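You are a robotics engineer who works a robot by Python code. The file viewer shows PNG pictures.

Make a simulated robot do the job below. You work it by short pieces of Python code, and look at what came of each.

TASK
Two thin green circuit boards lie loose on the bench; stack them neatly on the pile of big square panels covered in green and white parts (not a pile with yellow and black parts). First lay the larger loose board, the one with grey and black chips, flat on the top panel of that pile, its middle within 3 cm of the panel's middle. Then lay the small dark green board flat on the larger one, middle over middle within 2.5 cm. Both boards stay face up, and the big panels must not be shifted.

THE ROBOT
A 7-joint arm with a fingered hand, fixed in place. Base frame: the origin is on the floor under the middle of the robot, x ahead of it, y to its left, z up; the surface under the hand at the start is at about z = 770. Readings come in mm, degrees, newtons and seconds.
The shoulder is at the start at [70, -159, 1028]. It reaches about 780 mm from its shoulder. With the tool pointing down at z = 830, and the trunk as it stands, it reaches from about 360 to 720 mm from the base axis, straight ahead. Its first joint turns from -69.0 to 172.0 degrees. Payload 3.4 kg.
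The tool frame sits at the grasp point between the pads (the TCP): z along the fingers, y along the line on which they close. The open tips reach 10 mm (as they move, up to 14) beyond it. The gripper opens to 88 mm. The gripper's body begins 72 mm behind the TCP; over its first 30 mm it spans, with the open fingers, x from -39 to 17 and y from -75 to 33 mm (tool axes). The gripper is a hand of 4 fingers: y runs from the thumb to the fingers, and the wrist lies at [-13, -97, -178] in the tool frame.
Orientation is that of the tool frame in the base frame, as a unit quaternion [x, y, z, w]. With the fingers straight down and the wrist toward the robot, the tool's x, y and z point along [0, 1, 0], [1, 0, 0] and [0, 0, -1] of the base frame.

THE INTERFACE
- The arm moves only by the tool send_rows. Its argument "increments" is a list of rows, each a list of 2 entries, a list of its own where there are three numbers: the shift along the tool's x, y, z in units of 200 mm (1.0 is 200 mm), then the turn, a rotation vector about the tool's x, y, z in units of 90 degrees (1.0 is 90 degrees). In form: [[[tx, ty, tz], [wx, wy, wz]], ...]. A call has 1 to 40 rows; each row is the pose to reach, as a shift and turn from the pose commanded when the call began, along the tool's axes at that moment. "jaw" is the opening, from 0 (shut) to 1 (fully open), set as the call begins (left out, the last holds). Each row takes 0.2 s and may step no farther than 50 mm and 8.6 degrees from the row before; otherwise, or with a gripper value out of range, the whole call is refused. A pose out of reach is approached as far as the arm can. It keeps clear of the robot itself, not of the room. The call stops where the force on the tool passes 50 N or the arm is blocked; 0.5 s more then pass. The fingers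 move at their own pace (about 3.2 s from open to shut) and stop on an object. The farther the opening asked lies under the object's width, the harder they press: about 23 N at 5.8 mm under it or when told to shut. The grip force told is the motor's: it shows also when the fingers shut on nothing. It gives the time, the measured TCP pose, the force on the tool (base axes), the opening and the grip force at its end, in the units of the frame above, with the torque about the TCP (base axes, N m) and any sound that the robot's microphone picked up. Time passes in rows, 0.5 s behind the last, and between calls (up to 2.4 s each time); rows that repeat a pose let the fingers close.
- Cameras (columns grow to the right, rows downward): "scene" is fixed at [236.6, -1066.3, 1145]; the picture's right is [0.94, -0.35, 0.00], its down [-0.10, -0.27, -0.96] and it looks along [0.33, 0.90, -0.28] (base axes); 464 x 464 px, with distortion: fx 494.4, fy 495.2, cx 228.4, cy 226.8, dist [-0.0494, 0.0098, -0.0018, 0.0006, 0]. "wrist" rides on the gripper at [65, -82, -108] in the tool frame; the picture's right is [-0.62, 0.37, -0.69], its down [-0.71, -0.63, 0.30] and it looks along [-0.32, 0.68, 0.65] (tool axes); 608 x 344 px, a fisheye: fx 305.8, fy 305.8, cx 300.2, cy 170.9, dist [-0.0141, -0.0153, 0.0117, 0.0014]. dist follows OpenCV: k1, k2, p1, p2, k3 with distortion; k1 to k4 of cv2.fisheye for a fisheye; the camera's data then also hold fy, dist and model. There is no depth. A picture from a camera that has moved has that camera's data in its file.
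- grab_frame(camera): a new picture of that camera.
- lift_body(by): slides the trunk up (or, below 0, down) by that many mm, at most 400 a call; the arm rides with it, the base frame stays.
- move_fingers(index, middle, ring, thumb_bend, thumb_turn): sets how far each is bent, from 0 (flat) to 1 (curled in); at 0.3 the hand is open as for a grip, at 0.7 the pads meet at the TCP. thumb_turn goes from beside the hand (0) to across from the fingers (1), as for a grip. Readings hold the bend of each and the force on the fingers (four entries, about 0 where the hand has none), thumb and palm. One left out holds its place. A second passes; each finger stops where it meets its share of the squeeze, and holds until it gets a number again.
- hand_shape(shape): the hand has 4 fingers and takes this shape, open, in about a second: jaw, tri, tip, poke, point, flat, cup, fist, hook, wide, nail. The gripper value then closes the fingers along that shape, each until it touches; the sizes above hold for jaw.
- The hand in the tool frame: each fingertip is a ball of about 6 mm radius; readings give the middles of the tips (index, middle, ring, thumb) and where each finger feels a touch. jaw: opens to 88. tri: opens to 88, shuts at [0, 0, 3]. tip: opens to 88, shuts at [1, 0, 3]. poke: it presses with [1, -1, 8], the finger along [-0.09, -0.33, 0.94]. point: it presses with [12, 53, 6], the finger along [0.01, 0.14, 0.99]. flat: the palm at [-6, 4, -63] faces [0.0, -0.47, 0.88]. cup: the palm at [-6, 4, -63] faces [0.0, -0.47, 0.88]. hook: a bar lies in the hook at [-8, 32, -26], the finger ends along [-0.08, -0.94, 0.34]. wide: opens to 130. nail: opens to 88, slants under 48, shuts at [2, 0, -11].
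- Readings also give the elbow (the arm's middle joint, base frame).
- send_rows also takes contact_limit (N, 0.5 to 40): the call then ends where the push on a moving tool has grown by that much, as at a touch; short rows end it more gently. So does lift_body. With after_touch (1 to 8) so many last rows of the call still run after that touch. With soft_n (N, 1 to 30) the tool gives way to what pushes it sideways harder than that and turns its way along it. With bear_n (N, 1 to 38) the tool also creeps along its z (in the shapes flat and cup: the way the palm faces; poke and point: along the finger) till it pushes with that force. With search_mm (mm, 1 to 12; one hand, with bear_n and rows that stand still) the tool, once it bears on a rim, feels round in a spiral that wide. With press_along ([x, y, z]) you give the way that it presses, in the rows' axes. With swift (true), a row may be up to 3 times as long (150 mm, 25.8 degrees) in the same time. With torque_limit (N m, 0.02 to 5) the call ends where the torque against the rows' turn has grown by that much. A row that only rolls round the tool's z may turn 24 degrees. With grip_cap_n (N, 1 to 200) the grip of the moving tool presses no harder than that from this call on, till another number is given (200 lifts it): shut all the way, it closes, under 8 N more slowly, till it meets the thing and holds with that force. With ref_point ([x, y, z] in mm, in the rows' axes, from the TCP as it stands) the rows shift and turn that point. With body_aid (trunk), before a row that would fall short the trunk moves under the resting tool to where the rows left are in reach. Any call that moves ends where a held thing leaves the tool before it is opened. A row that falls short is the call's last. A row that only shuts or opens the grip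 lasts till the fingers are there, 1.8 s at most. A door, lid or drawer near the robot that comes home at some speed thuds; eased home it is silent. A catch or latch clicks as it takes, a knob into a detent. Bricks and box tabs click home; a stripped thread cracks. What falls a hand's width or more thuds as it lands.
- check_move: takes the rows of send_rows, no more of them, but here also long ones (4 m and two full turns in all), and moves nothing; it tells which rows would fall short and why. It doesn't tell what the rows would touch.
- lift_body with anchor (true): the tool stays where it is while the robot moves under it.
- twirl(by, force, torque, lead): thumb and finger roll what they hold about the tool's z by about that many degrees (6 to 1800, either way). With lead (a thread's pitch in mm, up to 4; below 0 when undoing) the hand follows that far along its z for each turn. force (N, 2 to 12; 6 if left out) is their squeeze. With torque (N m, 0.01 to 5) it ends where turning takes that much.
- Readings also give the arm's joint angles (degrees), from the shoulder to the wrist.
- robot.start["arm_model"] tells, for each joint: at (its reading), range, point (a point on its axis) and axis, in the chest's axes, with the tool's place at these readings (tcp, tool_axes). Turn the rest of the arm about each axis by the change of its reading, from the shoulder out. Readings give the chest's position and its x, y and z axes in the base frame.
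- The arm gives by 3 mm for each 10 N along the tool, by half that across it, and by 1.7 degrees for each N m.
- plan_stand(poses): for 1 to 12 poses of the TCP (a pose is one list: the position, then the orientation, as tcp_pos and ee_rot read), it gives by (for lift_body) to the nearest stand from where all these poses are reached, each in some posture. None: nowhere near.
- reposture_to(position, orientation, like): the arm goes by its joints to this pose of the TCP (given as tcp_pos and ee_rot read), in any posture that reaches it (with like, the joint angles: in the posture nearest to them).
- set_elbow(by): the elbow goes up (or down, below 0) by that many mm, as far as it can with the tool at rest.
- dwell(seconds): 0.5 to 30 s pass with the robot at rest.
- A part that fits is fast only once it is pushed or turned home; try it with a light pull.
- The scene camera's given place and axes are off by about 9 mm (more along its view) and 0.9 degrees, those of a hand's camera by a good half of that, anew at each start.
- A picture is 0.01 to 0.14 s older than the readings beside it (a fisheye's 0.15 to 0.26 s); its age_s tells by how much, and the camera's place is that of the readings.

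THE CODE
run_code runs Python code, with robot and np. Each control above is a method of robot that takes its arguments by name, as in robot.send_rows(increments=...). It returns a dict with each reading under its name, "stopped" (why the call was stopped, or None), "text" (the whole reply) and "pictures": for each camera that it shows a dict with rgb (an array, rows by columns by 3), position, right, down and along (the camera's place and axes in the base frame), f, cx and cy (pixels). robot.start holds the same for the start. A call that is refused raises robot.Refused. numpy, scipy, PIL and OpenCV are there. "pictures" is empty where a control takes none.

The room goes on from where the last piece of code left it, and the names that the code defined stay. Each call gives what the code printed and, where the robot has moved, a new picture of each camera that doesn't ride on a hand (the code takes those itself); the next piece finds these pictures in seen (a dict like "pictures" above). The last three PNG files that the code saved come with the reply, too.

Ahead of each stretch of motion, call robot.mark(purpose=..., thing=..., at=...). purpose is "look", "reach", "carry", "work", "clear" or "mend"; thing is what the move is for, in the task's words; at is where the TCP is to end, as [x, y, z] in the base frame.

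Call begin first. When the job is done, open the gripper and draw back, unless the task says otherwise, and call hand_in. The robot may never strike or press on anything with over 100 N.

Request:
begin()

```text
The code runs in /workdir/runs/start0.
time: 0.0
tcp_pos: [362.6, -280.1, 1129.2]
ee_rot: [0.707, 0.707, 0.001, -0.001]
contact_force: [0.1, 0.6, 0.1]
ft_torque: [-0.01, 0.02, 0.02]
gripper_width: 87.6
grasp_force: 0.1
shape: jaw
bend: [0.3, 0.3, 0.3, 0.3, 0.97]
finger forces: [0.0, 0.0, 0.1, 0.0, 0.0, 0.1]
fingertips: [[5.2, 49.4, 2.5], [-8.0, 50.3, 2.8], [-23.3, 50.2, -0.4], [-0.2, -49.6, 1.3]]
joint angles: [167.4, 78.2, 65.4, 112.6, 103.0, 100.8, -146.1]
elbow: [98.2, -426.5, 1103.2]
trunk travel left (down, up): [-651.0, 189.0]
chest position: [1.3, -0.8, 1028.0]
chest axes: [[1.0, -0.0004, 0.0], [0.0004, 1.0, 0.0017], [0.0, -0.0017, 1.0]]
at 0 s; pictures: scene
```

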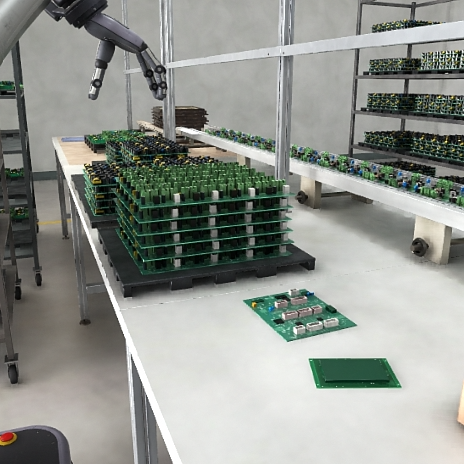

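```python
import cv2, json
from PIL import Image
s=robot.start
for k,v in s.items():
    if k not in('pictures','text'): print(k,v)
def show(p):
    for k,v in p.items():
        if k!='rgb': print(' ',k,v)
sc=s['pictures']['scene']; show(sc)
r=robot.grab_frame(camera='wrist'); w0=r['pictures']['wrist']; show(w0)
Image.fromarray(sc['rgb']).resize((1392,1392),Image.BICUBIC).save('sc0.png')
Image.fromarray(w0['rgb']).resize((1216,688),Image.BICUBIC).save('w0.png')
```

```text
stopped None
time 0.0
tcp_pos [362.6, -280.1, 1129.2]
ee_rot [0.707, 0.707, 0.001, -0.001]
contact_force [0.1, 0.6, 0.1]
ft_torque [-0.01, 0.02, 0.02]
gripper_width 87.6
grasp_force 0.1
shape jaw
bend [0.3, 0.3, 0.3, 0.3, 0.97]
finger forces [0.0, 0.0, 0.1, 0.0, 0.0, 0.1]
fingertips [[5.2, 49.4, 2.5], [-8.0, 50.3, 2.8], [-23.3, 50.2, -0.4], [-0.2, -49.6, 1.3]]
joint angles [167.4, 78.2, 65.4, 112.6, 103.0, 100.8, -146.1]
elbow [98.2, -426.5, 1103.2]
trunk travel left (down, up) [-651.0, 189.0]
chest position [1.3, -0.8, 1028.0]
chest axes [[1.0, -0.0004, 0.0], [0.0004, 1.0, 0.0017], [0.0, -0.0017, 1.0]]
arm_model {'at': [167.36, 78.17, 65.38, 112.59, 103.04, 100.82, -146.12], 'range': [[-66.0, 170.0], [-23.0, 147.0], [-147.0, 147.0], [2.0, 144.0], [-164.0, 164.0], [-115.0, 115.0], [-172.0, 172.0]], 'point': [[70.0, -90.4, 0.4], [70.0, -157.1, 0.5], [73.8, -239.2, 17.5], [99.8, -425.4, 79.1], [157.8, -397.8, 152.8], [264.8, -288.6, 280.0], [297.9, -288.7, 236.0]], 'axis': [[0.0, -1.0, 0.0017], [0.9758, -0.0004, -0.2188], [0.0449, -0.9784, 0.2017], [-0.7978, 0.0864, 0.5967], [0.5379, 0.5491, 0.6397], [-0.4453, 0.8294, -0.3375], [0.6021, -0.0017, -0.7985]], 'slides': [False, False, False, False, False, False, False], 'tcp': [361.7, -276.4, 102.1], 'tool_axes': [[-0.0002, 1.0, -0.0022], [1.0, 0.0002, 0.0003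], [0.0003, -0.0022, -1.0]]}
  position [  236.6 -1066.3  1145. ]
  right [ 0.9374 -0.3483  0.    ]
  down [-0.0987 -0.2658 -0.959 ]
  along [ 0.334   0.8989 -0.2835]
  f 494.4
  cx 228.4
  cy 226.8
  fy 495.2
  dist [-0.0494  0.0098 -0.0018  0.0006  0.    ]
  model radial
  age_s 0.1
  position [ 279.2 -213.8 1237. ]
  right [ 0.3667 -0.6216  0.6922]
  down [-0.6308 -0.713  -0.3061]
  along [ 0.6838 -0.3244 -0.6535]
  f 305.8
  cx 300.2
  cy 170.9
  fy 305.8
  dist [-0.0141 -0.0153  0.0117  0.0014]
  model fisheye
  age_s 0.167
at 0 s; pictures: sc0.png, w0.png
```

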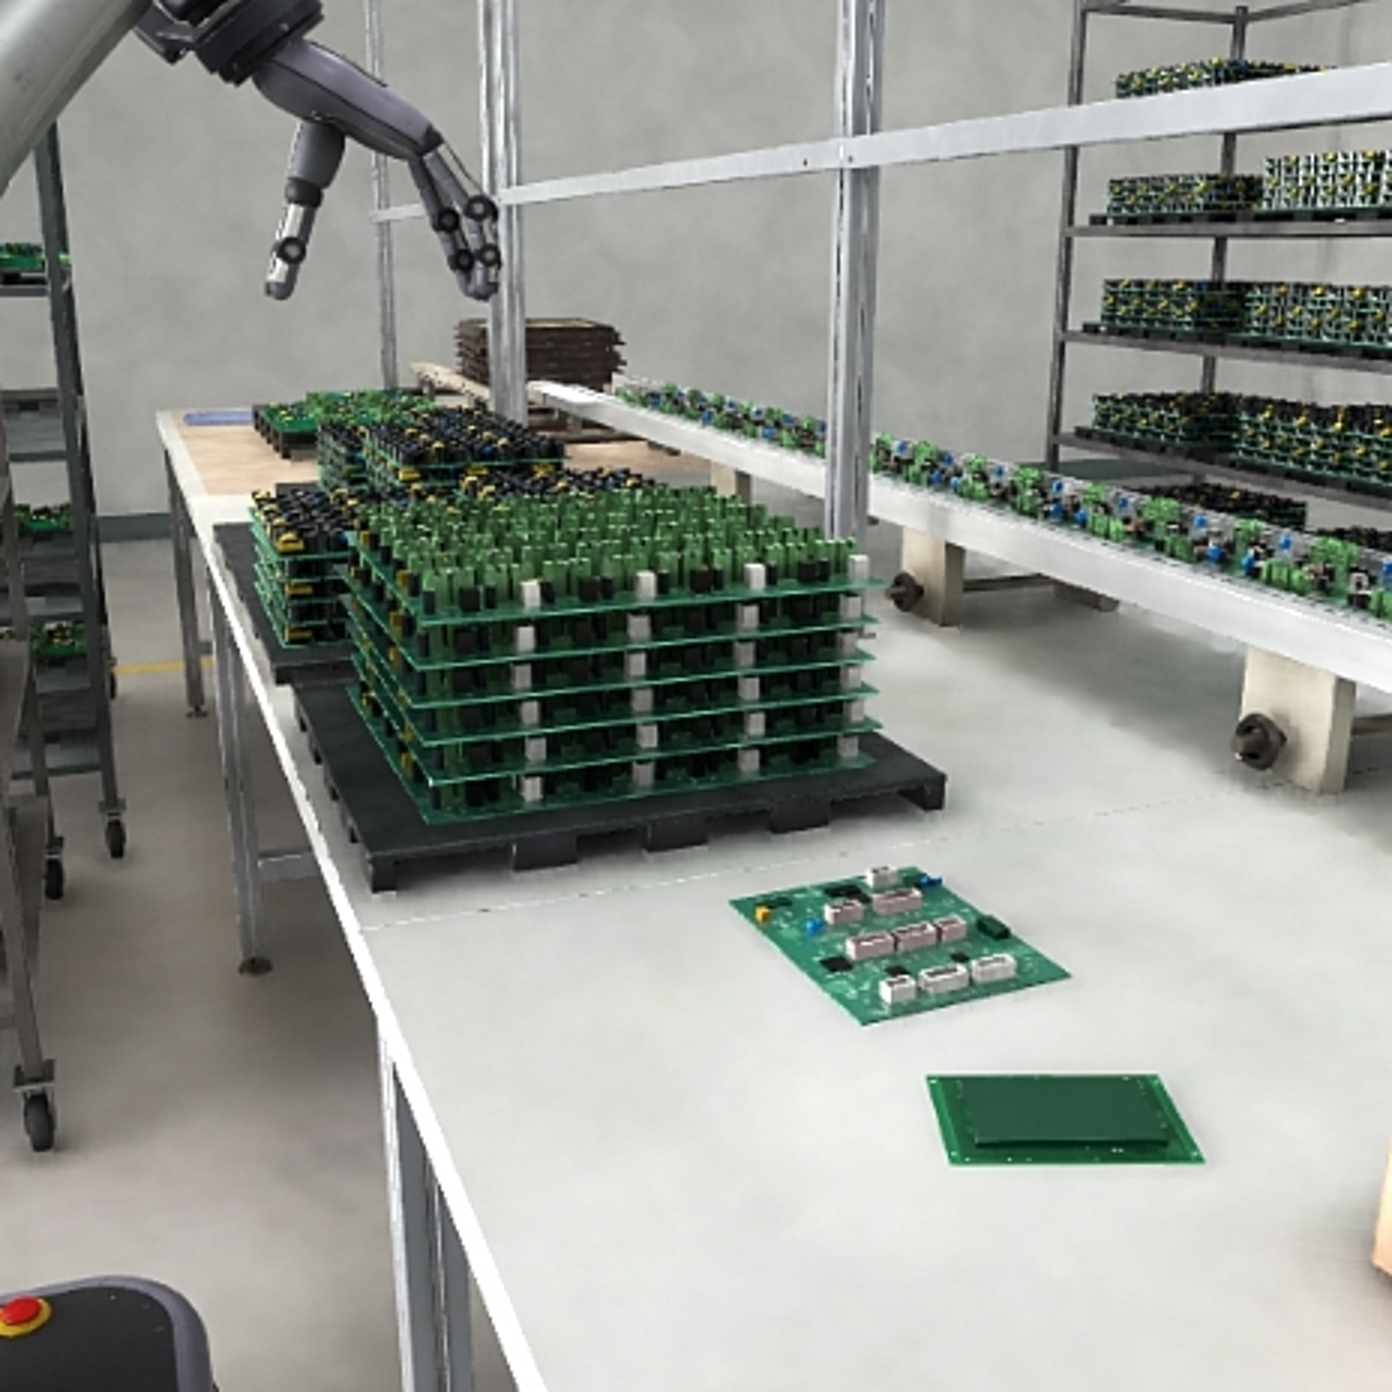

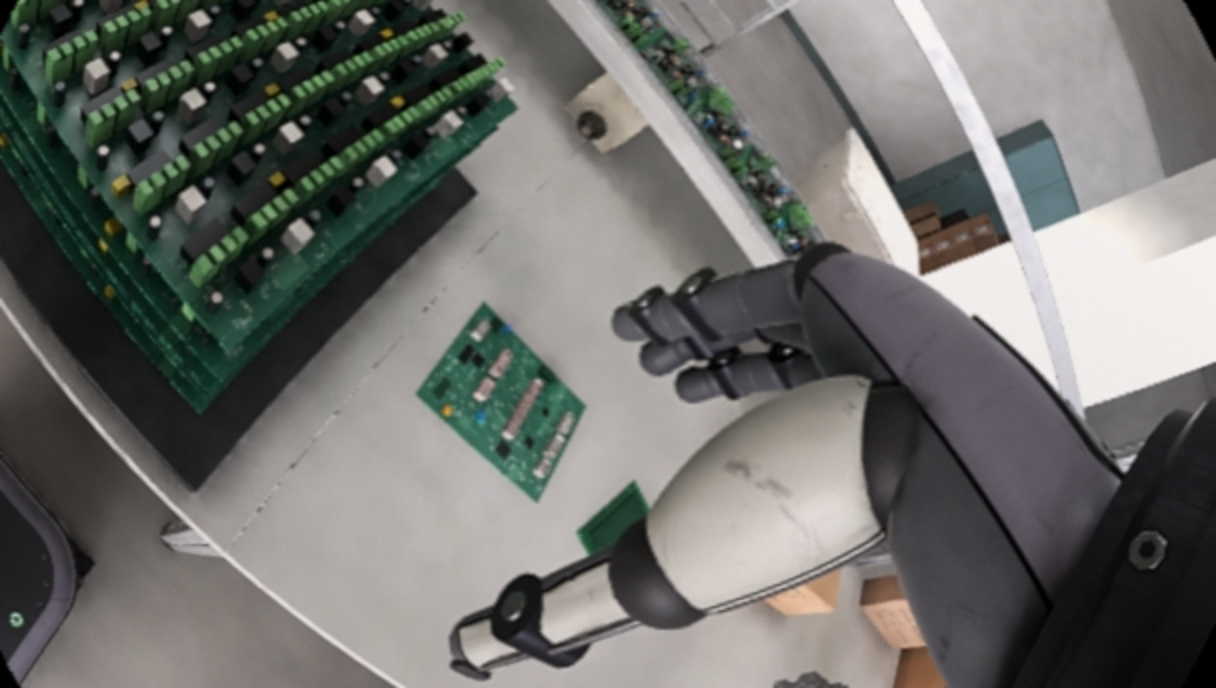

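```python
from scipy.spatial.transform import Rotation as Rot
def KD(p):
    return np.array([[p['f'],0,p['cx']],[0,p.get('fy',p['f']),p['cy']],[0,0,1.]]), np.array(p['dist'],float)
def camR(p): return np.array([p['right'],p['down'],p['along']],float).T
def ray(p,uv):
    K,D=KD(p); a=np.array(uv,float).reshape(1,1,2)
    if p['model']=='fisheye': n=cv2.fisheye.undistortPoints(a,K,D.reshape(4,1))
    else: n=cv2.undistortPoints(a,K,D)
    d=camR(p)@np.array([n[0,0,0],n[0,0,1],1.]); return np.array(p['position'],float), d/np.linalg.norm(d)
def onz(p,uv,z):
    o,d=ray(p,uv); return o+d*(z-o[2])/d[2]
def proj(p,P):
    K,D=KD(p); P=np.array(P,float).reshape(-1,3); c=(P-np.array(p['position']))@camR(p)
    if p['model']=='fisheye':
        r=np.hypot(c[:,0],c[:,1]); th=np.arctan2(r,c[:,2]); td=th*(1+D[0]*th**2+D[1]*th**4+D[2]*th**6+D[3]*th**8)
        r=np.maximum(r,1e-9)
        return np.stack([K[0,0]*td*c[:,0]/r+K[0,2],K[1,1]*td*c[:,1]/r+K[1,2]],1)
    u,_=cv2.projectPoints(c.reshape(-1,1,3),np.zeros(3),np.zeros(3),K,D); return u.reshape(-1,2)
def tri(obs):
    A=np.zeros((3,3));b=np.zeros(3);rs=[ray(p,uv) for p,uv in obs]
    for o,d in rs:
        M=np.eye(3)-np.outer(d,d);A+=M;b+=M@o
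    X=np.linalg.solve(A,b)
    return X,[float(np.linalg.norm(np.cross(X-o,d))) for o,d in rs]
def crop(p,x0,y0,x1,y1,k,name,grid=10):
    im=Image.fromarray(p['rgb'][y0:y1,x0:x1]).resize(((x1-x0)*k,(y1-y0)*k),Image.LANCZOS)
    a=np.array(im)
    if grid:
        for x in range((x0//grid+1)*grid,x1,grid):
            X=int((x-x0+.5)*k); cv2.line(a,(X,0),(X,8),(255,0,0),1); cv2.putText(a,str(x),(X-12,20),0,0.38,(255,0,0),1)
        for y in range((y0//grid+1)*grid,y1,grid):
            Y=int((y-y0+.5)*k); cv2.line(a,(0,Y),(8,Y),(255,0,0),1); cv2.putText(a,str(y),(10,Y+4),0,0.38,(255,0,0),1)
    Image.fromarray(a).save(name)
crop(sc,235,275,365,350,10,'a.png'); crop(sc,295,345,415,400,10,'b.png'); crop(w0,200,140,335,290,8,'c.png')
```

```text
at 0 s; pictures: a.png, b.png, c.png
```

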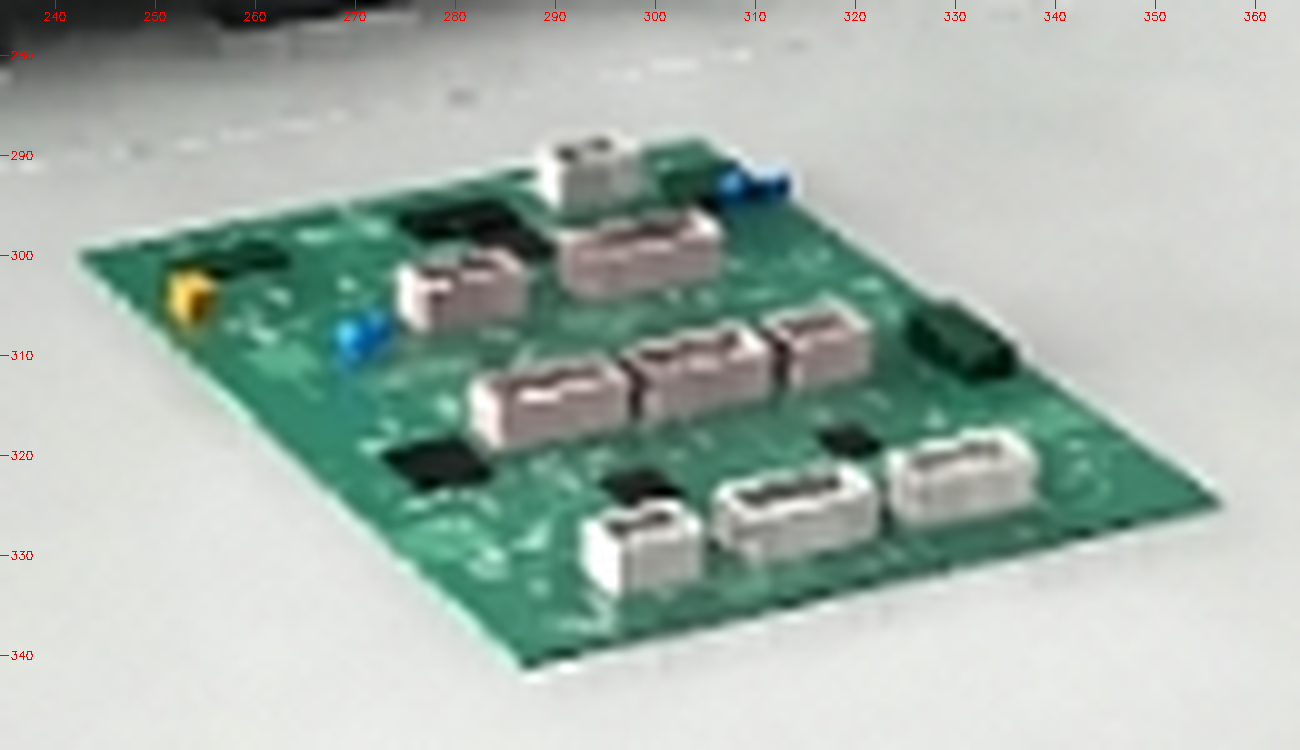

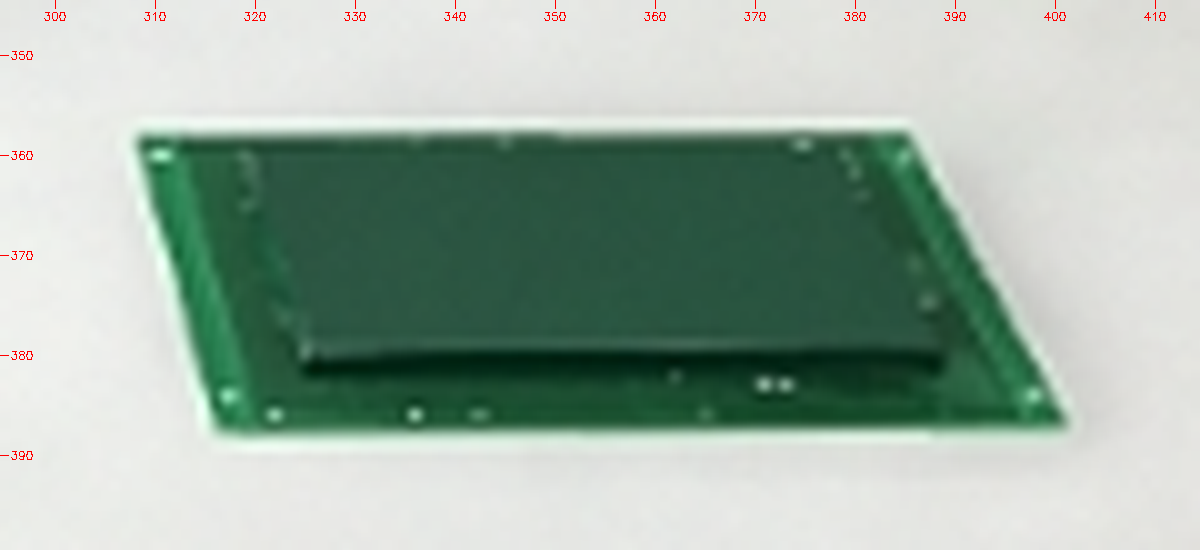

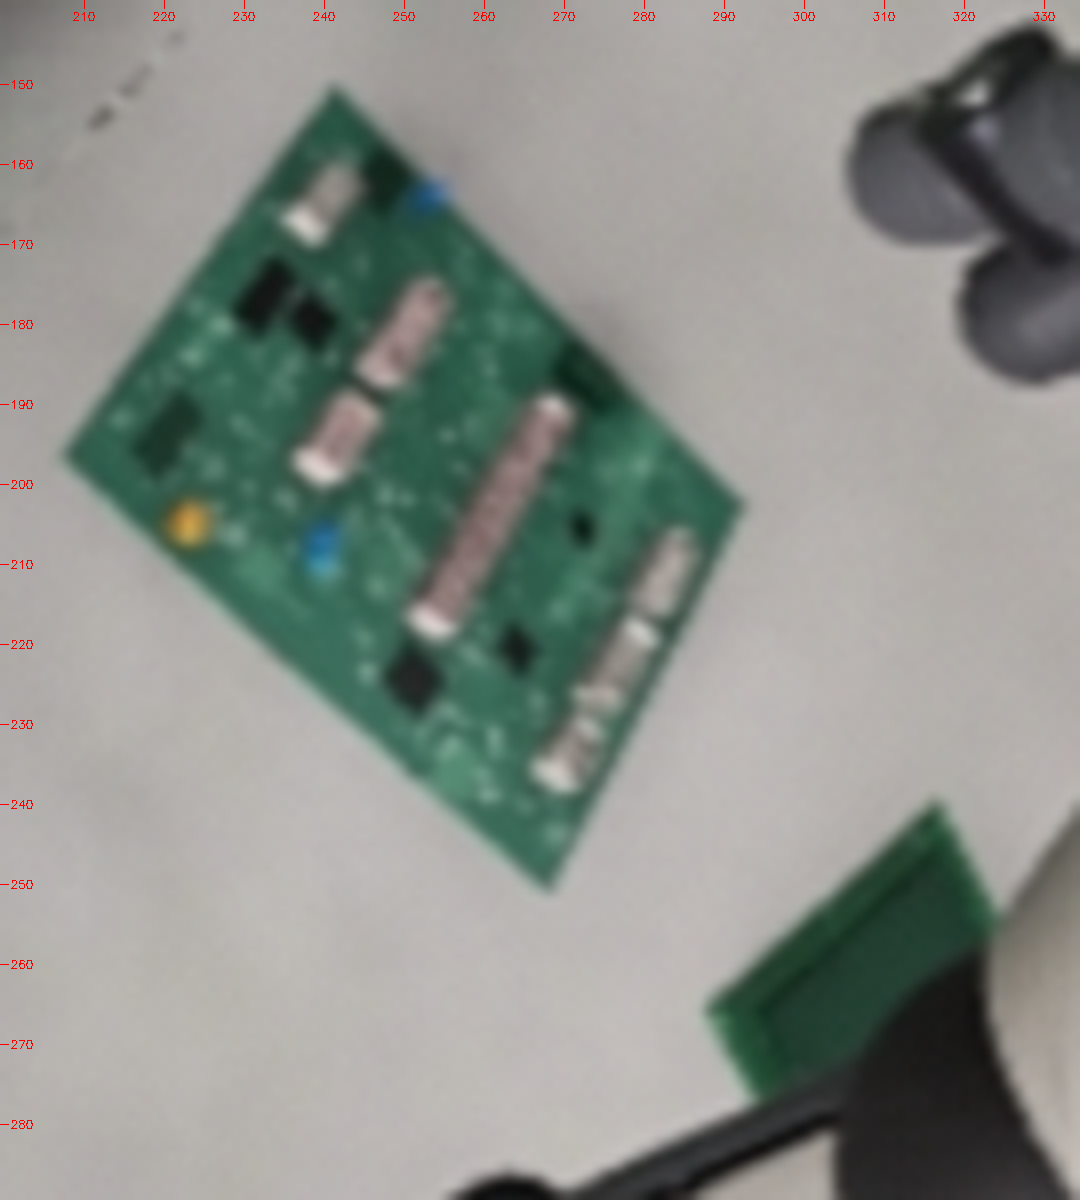

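```python
np.set_printoptions(precision=1,suppress=True)
Bs=[(242,300),(305,288.2),(357,325),(287,341.3)]; Bw=[(207.2,196.5),(241.4,150),(293,202.6),(268.2,251.2)]
Ss=[(308,357.8),(385.3,357.5),(401.5,387.3),(316,387.8)]; Sw=[(287.5,265.6),(317,239.4)]
for a,b in list(zip(Bs,Bw))+list(zip(Ss,Sw)):
    print(tri([(sc,a),(w0,b)]), onz(sc,a,771),onz(w0,b,771))
def rect(P):
    P=np.array(P); print('c',P.mean(0),'sides',[round(np.linalg.norm(P[i]-P[(i+1)%4]),1) for i in range(4)],'ang',[round(np.degrees(np.arctan2(*(P[(i+1)%4]-P[i])[[1,0]])),1) for i in range(4)])
rect([onz(sc,a,771) for a in Bs]);rect([onz(w0,a,771) for a in Bw]);rect([onz(sc,a,771) for a in Ss])
crop(sc,90,150,325,305,6,'a.png'); crop(w0,0,0,280,260,5,'b.png',20);crop(sc,70,10,185,110,10,'c.png')
R0=Rot.from_quat(s['ee_rot']).as_matrix(); T=np.array(s['fingertips'])@R0.T+s['tcp_pos']
print(proj(sc,T),proj(w0,T))
```

```text
(array([ 544.6, -312.6,  768.6]), [2.0939320211202306, 2.093932021120301]) [ 540.  -319.3  771. ] [ 545.6 -312.6  771. ]
(array([ 675.7, -306.8,  769.6]), [2.361096860649006, 2.3610968606490776]) [ 670.5 -312.4  771. ] [ 677.6 -307.1  771. ]
(array([ 681.8, -468.2,  770. ]), [2.286547948901045, 2.286547948901217]) [ 677.1 -472.   771. ] [ 683.9 -468.7  771. ]
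(array([ 552.1, -473.6,  768.4]), [0.8782319342944789, 0.8782319342945075]) [ 548.8 -478.4  771. ] [ 551.6 -472.5  771. ]
(array([ 557.2, -528.3,  769.7]), [0.4363571716072093, 0.4363571716073026]) [ 555.5 -530.5  771. ] [ 556.9 -527.7  771. ]
(array([ 659.5, -568.5,  771. ]), [0.883982272225746, 0.8839822722257339]) [ 658.2 -569.3  771. ] [ 660.6 -569.1  771. ]
c [ 609.1 -395.5  771. ] sides [np.float64(130.7), np.float64(159.6), np.float64(128.5), np.float64(159.4)] ang [np.float64(3.0), np.float64(-87.6), np.float64(-177.1), np.float64(93.2)]
c [ 614.7 -390.2  771. ] sides [np.float64(132.1), np.float64(161.8), np.float64(132.4), np.float64(160.1)] ang [np.float64(2.4), np.float64(-87.7), np.float64(-178.4), np.float64(92.1)]
c [ 594.  -583.3  771. ] sides [np.float64(109.7), np.float64(71.6), np.float64(109.7), np.float64(71.7)] ang [np.float64(-20.7), np.float64(-110.9), np.float64(159.3), np.float64(69.0)]
[[157.8  93. ]
 [160.2  93.4]
 [162.3  91.5]
 [ 93.7  93.1]] [[317.5 160.1]
 [330.4 174.9]
 [348.3 190.8]
 [247.8 313.8]]
at 0 s; pictures: a.png, b.png, c.png
```

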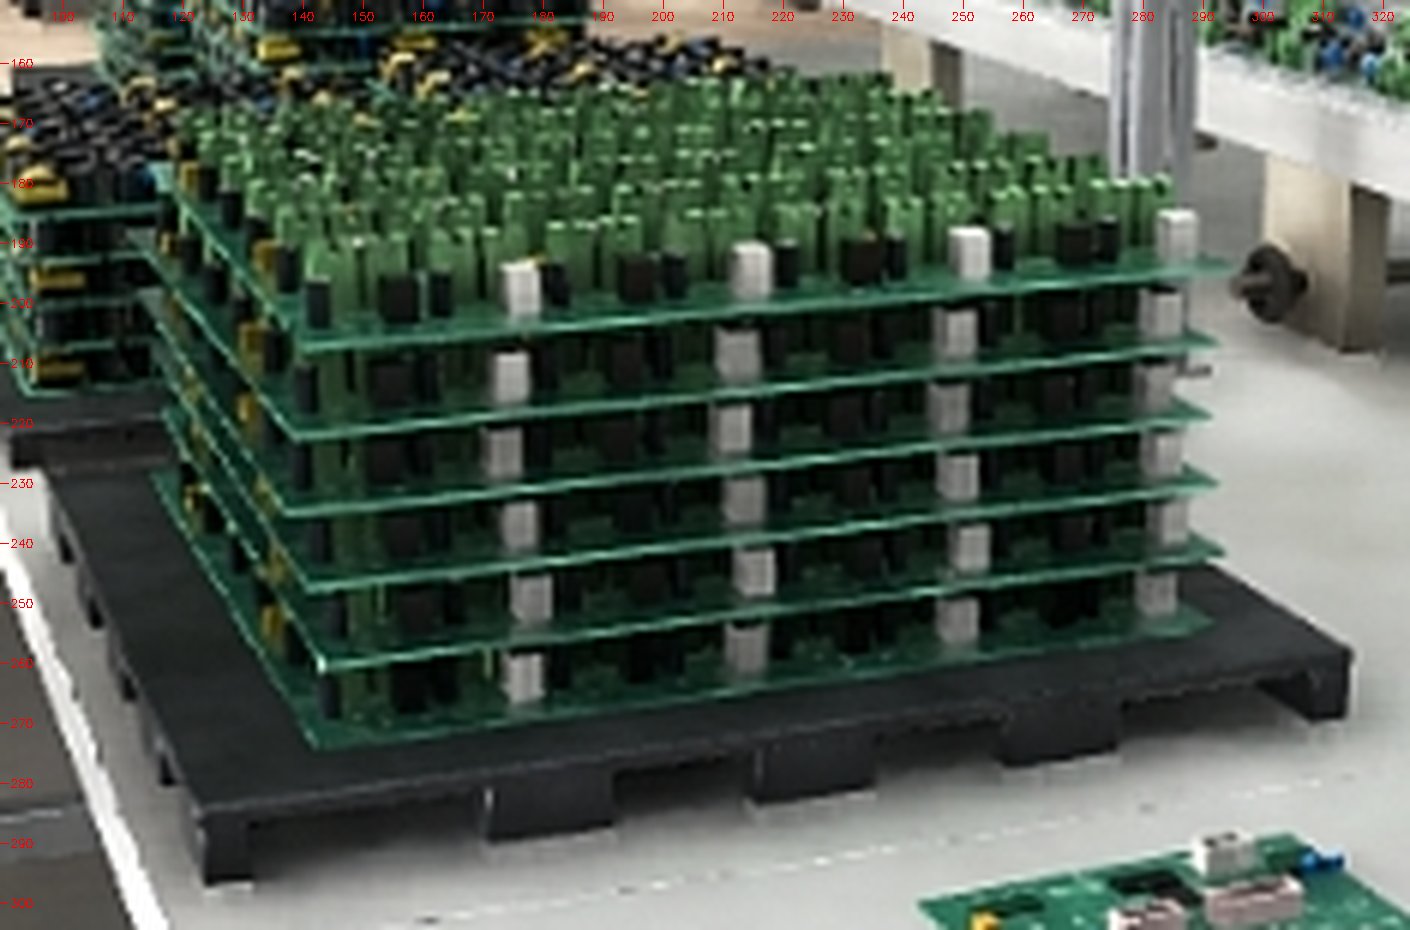

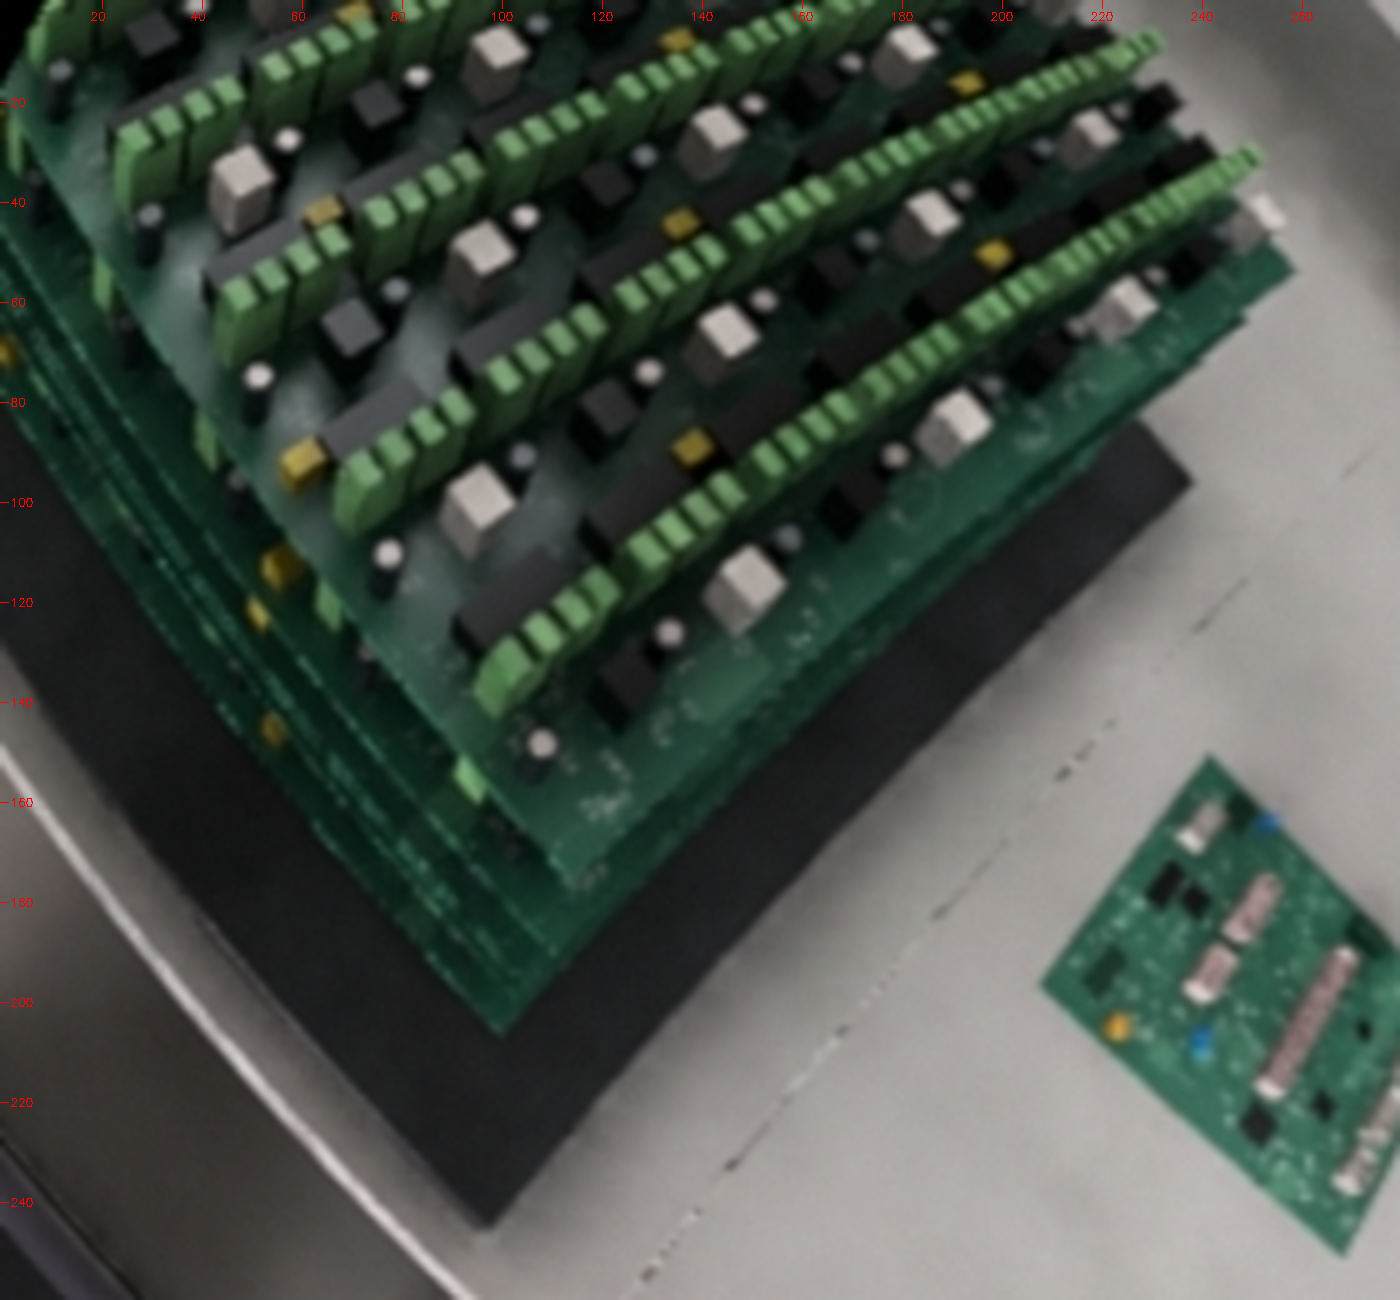

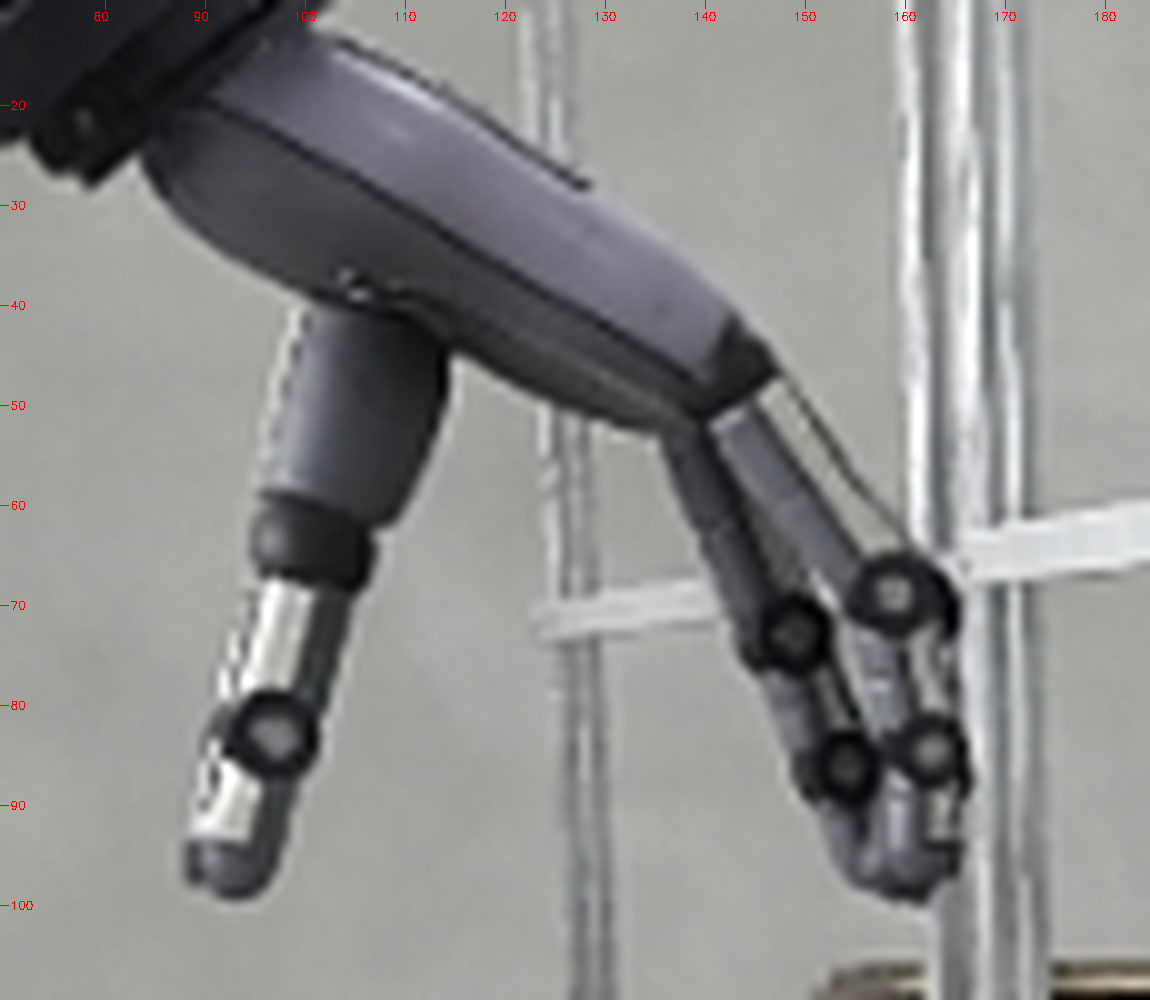

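```python
print('pile FL',tri([(sc,(139.7,207.7)),(w0,(114,177))]))
print('pile FR',tri([(sc,(295,194)),(w0,(258.7,53.5))]))
print('bot FL',tri([(sc,(142,274.3)),(w0,(100,206.4))]))
print('pallet FL',tri([(sc,(122.7,284)),(w0,(97,245.4))]),'FR',tri([(sc,(315,258.3)),(w0,(238.3,95.7))]))
print('green first',tri([(sc,(143.5,189.5)),(w0,(99,133))]),'last',tri([(sc,(283,179.3)),(w0,(250,30.5))]))
print('white',tri([(sc,(176,193.6)),(w0,(149.7,115))]),tri([(sc,(285.7,185)),(w0,(252.7,41.7))]))
for z in (905,910,915): print(z,onz(sc,(115,177.5),z),onz(sc,(139.7,207.7),z),onz(sc,(295,194),z))
print('bottom', onz(sc,(114.7,228.7),793),onz(sc,(142,274.3),793),onz(sc,(292,253.5),793))
# rectified top views
def ortho(p,x0,x1,y0,y1,z,k,name=None,grid=20):
    xs=np.arange(x0,x1,1/k); ys=np.arange(y1,y0,-1/k)
    X,Y=np.meshgrid(xs,ys); P=np.stack([X.ravel(),Y.ravel(),np.full(X.size,z)],1)
    u=proj(p,P).astype(np.float32).reshape(X.shape+(2,))
    a=cv2.remap(p['rgb'],u[...,0],u[...,1],cv2.INTER_CUBIC)
    for x in range(int(np.ceil(x0/grid))*grid,int(x1),grid):
        c=int((x-x0)*k); cv2.line(a,(c,0),(c,10),(255,0,0),1); cv2.putText(a,str(x),(c-12,22),0,0.4,(255,0,0),1)
        for y in range(int(np.ceil(y0/grid))*grid,int(y1),grid): cv2.circle(a,(c,int((y1-y)*k)),1,(255,0,0),-1)
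    for y in range(int(np.ceil(y0/grid))*grid,int(y1),grid):
        c=int((y1-y)*k); cv2.line(a,(0,c),(10,c),(255,0,0),1); cv2.putText(a,str(y),(12,c+4),0,0.4,(255,0,0),1)
    if name: Image.fromarray(a).save(name)
    return a
ortho(w0,520,710,-490,-290,771,5,'a.png'); ortho(sc,520,710,-490,-290,771,5,'b.png'); ortho(sc,510,680,-660,-500,771,5,'c.png')
```

```text
pile FL (array([ 390.8, -187.3,  922.4]), [1.0888215186030847, 1.088821518602949])
pile FR (array([ 712. , -185.9,  925.6]), [4.242728950779445, 4.242728950779525])
bot FL (array([ 388.5, -191.4,  793.5]), [1.8859989546105091, 1.8859989546105222])
pallet FL (array([ 345.5, -224.3,  792.5]), [0.5148211494210027, 0.5148211494210813]) FR (array([ 746.5, -220.8,  792.7]), [4.033944570633657, 4.033944570633908])
green first (array([ 404.5, -145.5,  945.7]), [1.687642582659313, 1.6876425826593484]) last (array([ 702.7, -147.4,  949.5]), [3.916314486206288, 3.916314486206284])
white (array([ 465.9, -164.6,  938.4]), [1.394128138250574, 1.394128138250635]) (array([ 700.5, -164.8,  940.7]), [3.74856107648084, 3.7485610764805823])
905 [400.3 218.4 905. ] [ 401.4 -120.2  905. ] [ 746.  -117.6  905. ]
910 [396.9 191.7 910. ] [ 398.  -139.9  910. ] [ 735.4 -137.3  910. ]
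915 [393.5 164.9 915. ] [ 394.6 -159.6  915. ] [ 724.8 -157.1  915. ]
bottom [380.4 132.3 793. ] [ 386.7 -191.1  793. ] [ 708.4 -184.8  793. ]
at 0 s; pictures: a.png, b.png, c.png
```

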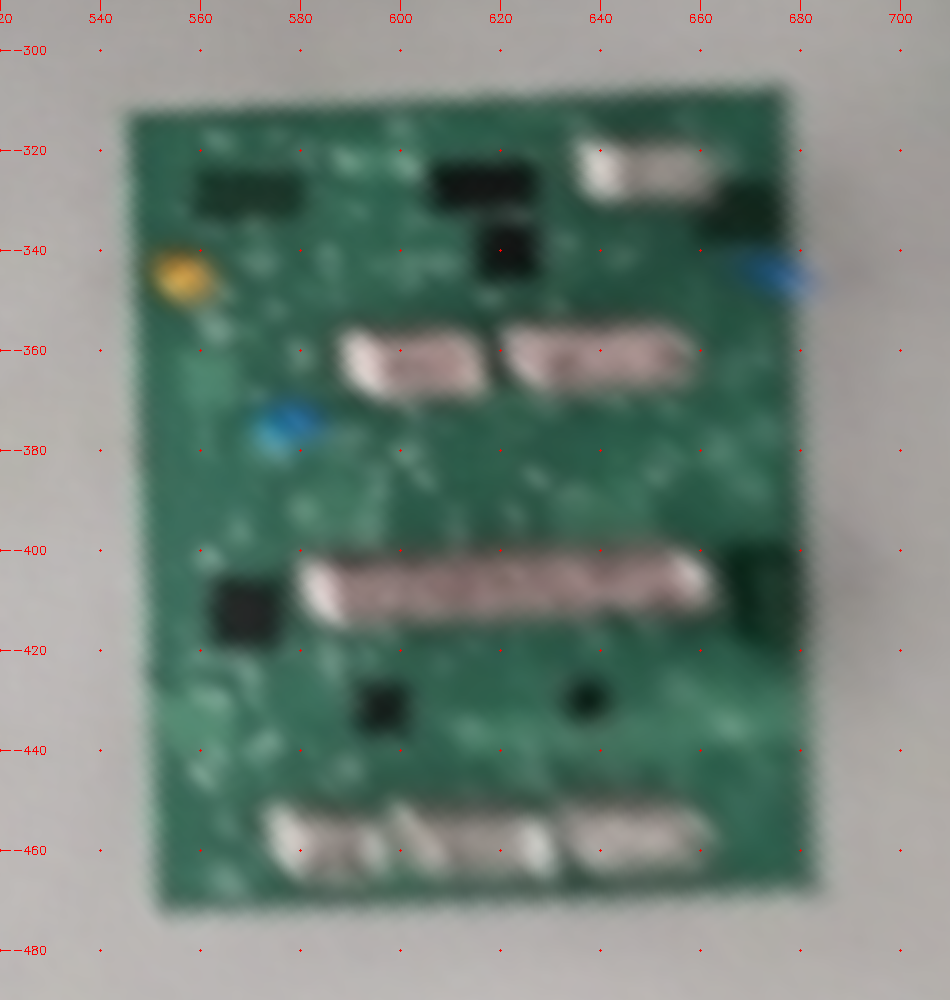

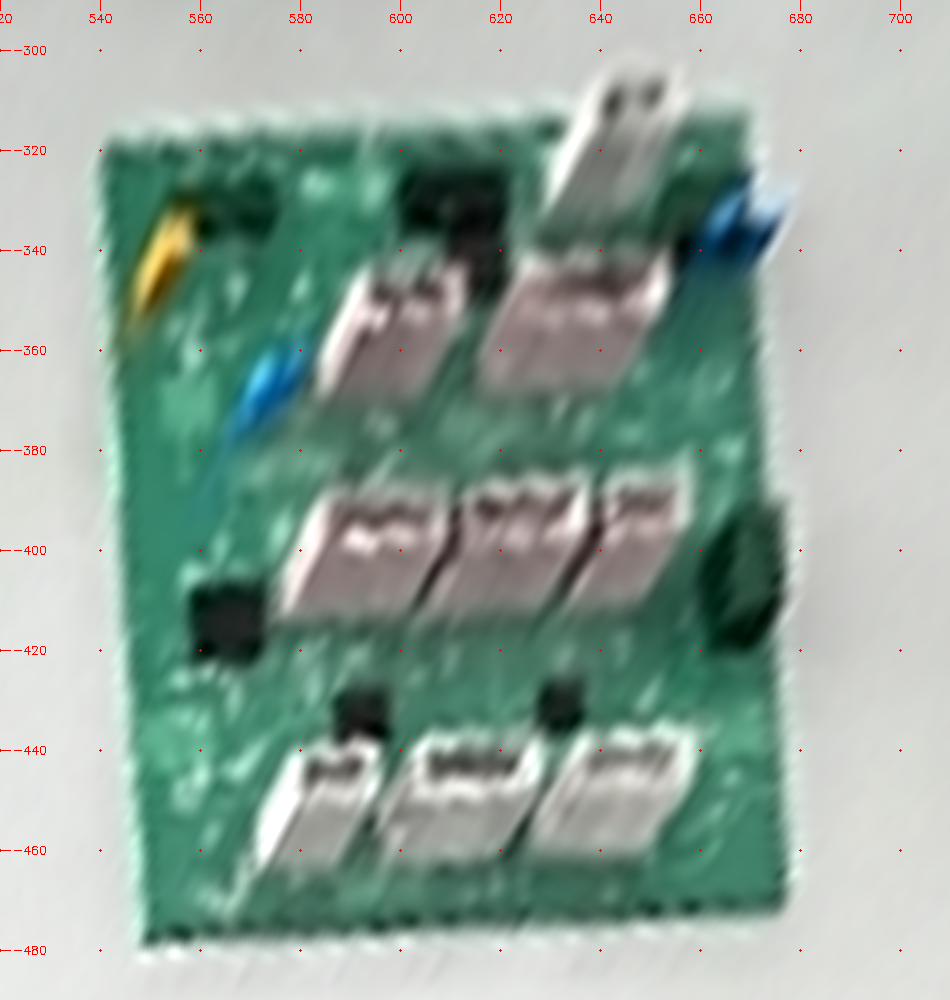

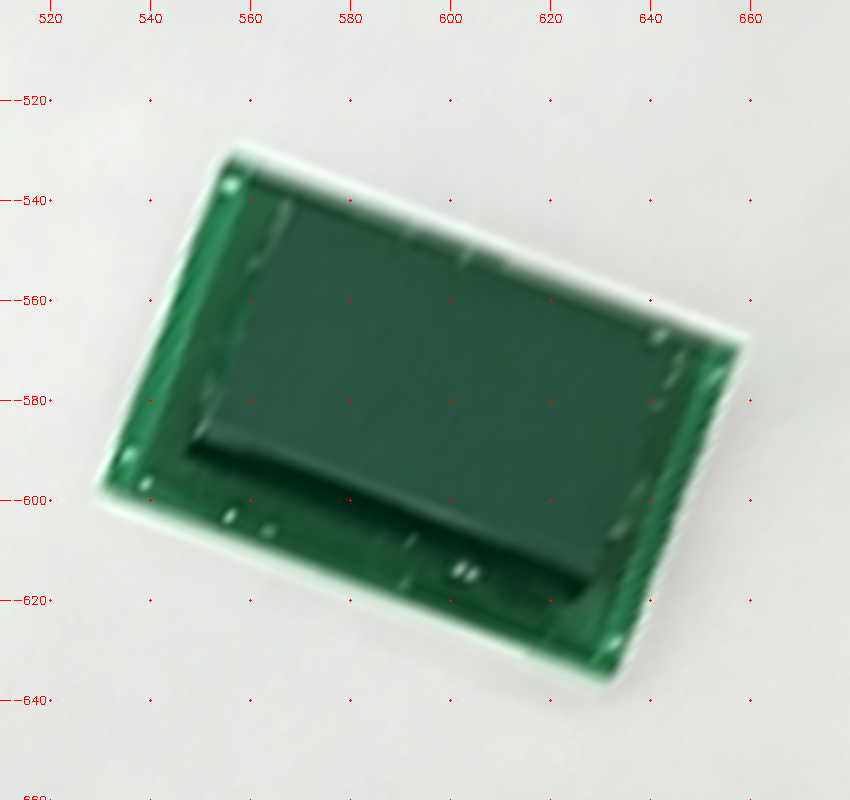

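```python
from scipy.optimize import least_squares
from scipy.spatial.transform import Slerp
am=s['arm_model']; q0=np.array(am['at']); AP=np.array(am['point']); AA=np.array(am['axis']); AA/=np.linalg.norm(AA,axis=1)[:,None]; RG=np.array(am['range'])
def fk(q,chest=(1.3,-0.8,1028)):
    R=np.eye(3);t=np.zeros(3);pts=[]
    for i in range(7):
        pts.append(R@AP[i]+t)
        Ri=Rot.from_rotvec(AA[i]*np.radians(q[i]-q0[i])).as_matrix(); t=R@(AP[i]-Ri@AP[i])+t; R=R@Ri
    return R@np.array(am['tcp'])+t+chest, R@np.array(am['tool_axes']).T, np.array(pts)+chest
def ori(yaw,tilty=0,tiltx=0):
    # yaw: heading of tool y in base; tool z down
    a=np.radians(yaw); y=np.array([np.cos(a),np.sin(a),0]); z=np.array([0,0,-1.]); x=np.cross(y,z)
    return np.stack([x,y,z],1)@Rot.from_euler('y',tilty,degrees=True).as_matrix()@Rot.from_euler('x',tiltx,degrees=True).as_matrix()
def ik(P,R,qs,chest=(1.3,-0.8,1028)):
    def f(q):
        p,r,_=fk(q,chest); return np.r_[p-P,300*Rot.from_matrix(r@R.T).as_rotvec(),0.01*(q-qs)]
    o=least_squares(f,np.clip(qs,RG[:,0]+.1,RG[:,1]-.1),bounds=(RG[:,0],RG[:,1])); return o.x,np.linalg.norm(o.fun[:6])
cur=dict(P=np.array(s['tcp_pos']),R=Rot.from_quat(s['ee_rot']).as_matrix())
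def row(P,R):
    return [list(map(float,cur['R'].T@(np.array(P)-cur['P'])/200)),list(map(float,Rot.from_matrix(cur['R'].T@R).as_rotvec(degrees=True)/90))]
def chk(poses):
    r=robot.check_move(increments=[row(P,R) for P,R in poses]); return r['text']
for nm,P,yaws in [('big',[615,-384,785],[-88,2,92]),('pile',[550,-27,962],[-88,0,90]),('small',[595,-582,783],[-111,-21,69])]:
    for y in yaws:
        q,e=ik(np.array(P),ori(y),q0); print(nm,y,q,round(e,1))
        print('   ',chk([(np.array(P)+[0,0,100],ori(y)),(P,ori(y))]))
```

```text
big -88 [ 98.8  32.8  49.1  47.   83.5  76.4 -74.9] 0.0
    every row is in reach
fingertips at the last pose, as now bent (base frame): [[621.0, -433.0, 784.0], [607.0, -434.0, 783.0], [593.0, -435.0, 786.0], [612.0, -334.0, 785.0]]
big 2 [  91.1   62.1   75.    68.7   90.    40.  -172. ] 9.5
    would fall short: row 1, 2 (row 1: joint 7 at its end (1 is at the shoulder); short by 23.0 mm and 1.0 degrees; another posture of the arm reaches the last pose; with body_aid the robot looks for a place from which the rows are in reach)
fingertips at the last pose, as now bent (base frame): [[663.0, -377.0, 784.0], [664.0, -391.0, 783.0], [665.0, -405.0, 786.0], [564.0, -386.0, 785.0]]
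big 92 [  90.1   31.7   15.7   11.4   15.6  -92.1 -122.2] 61.8
    would fall short: row 1, 2 (row 1: joint 7 at its end (1 is at the shoulder); short by 289.0 mm and 73.0 degrees; no clear posture reaches the last pose from here; with body_aid the robot looks for a place from which the rows are in reach)
fingertips at the last pose, as now bent (base frame): [[607.0, -335.0, 784.0], [621.0, -334.0, 783.0], [635.0, -333.0, 786.0], [616.0, -434.0, 785.0]]
pile -88 [122.1  -1.6  54.7  58.3 109.4 107.  -48.3] 0.0
    every row is in reach
fingertips at the last pose, as now bent (base frame): [[556.0, -75.0, 960.0], [542.0, -77.0, 959.0], [528.0, -77.0, 962.0], [547.0, 24.0, 961.0]]
pile 0 [ 126.2   30.5   65.1   99.    85.1   65.  -110.2] 0.0
    every row is in reach
fingertips at the last pose, as now bent (base frame): [[598.0, -21.0, 960.0], [599.0, -35.0, 959.0], [599.0, -49.0, 962.0], [499.0, -26.0, 961.0]]
pile 90 [ 112.8   41.1   78.6  114.    90.    48.4 -172. ] 175.6
    would fall short: row 1, 2 (row 1: joint 7 at its end (1 is at the shoulder); short by 170.0 mm and 48.0 degrees; another posture of the arm reaches the last pose; with body_aid the robot looks for a place from which the rows are in reach)
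fingertips at the last pose, as now bent (base frame): [[544.0, 23.0, 960.0], [558.0, 24.0, 959.0], [572.0, 24.0, 962.0], [549.0, -76.0, 961.0]]
small -111 [ 86.4  35.8  53.6  11.4  89.2  72.9 -87.5] 56.1
    would fall short: row 1, 2 (row 1: the arm is stretched; short by 57.0 mm and 14.0 degrees; no clear posture reaches the last pose from here; with body_aid the robot looks for a place from which the rows are in reach)
fingertips at the last pose, as now bent (base frame): [[581.0, -629.0, 782.0], [568.0, -625.0, 781.0], [555.0, -620.0, 784.0], [612.0, -535.0, 783.0]]
small -21 [  83.9   63.2   82.7   43.7   90.    39.9 -172. ] 38.5
    would fall short: row 1, 2 (row 1: joint 7 at its end (1 is at the shoulder); short by 100.0 mm and 4.0 degrees; no clear posture reaches the last pose from here; it does with the tool turned by [-27.0, -12.0, 0.0] degrees about the base axes; with body_aid the robot looks for a place from which the rows are in reach)
fingertips at the last pose, as now bent (base frame): [[642.0, -595.0, 782.0], [638.0, -608.0, 781.0], [633.0, -621.0, 784.0], [548.0, -564.0, 783.0]]
small 69 [  90.5   48.    18.4   11.4   14.9  -82.1 -117. ] 123.9
    would fall short: row 1, 2 (row 1: joint 7 at its end (1 is at the shoulder); short by 363.0 mm and 55.0 degrees; no clear posture reaches the last pose from here; with body_aid the robot looks for a place from which the rows are in reach)
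fingertips at the last pose, as now bent (base frame): [[607.0, -534.0, 782.0], [621.0, -538.0, 781.0], [634.0, -543.0, 784.0], [576.0, -629.0, 783.0]]
at 0 s; pictures: scene
```

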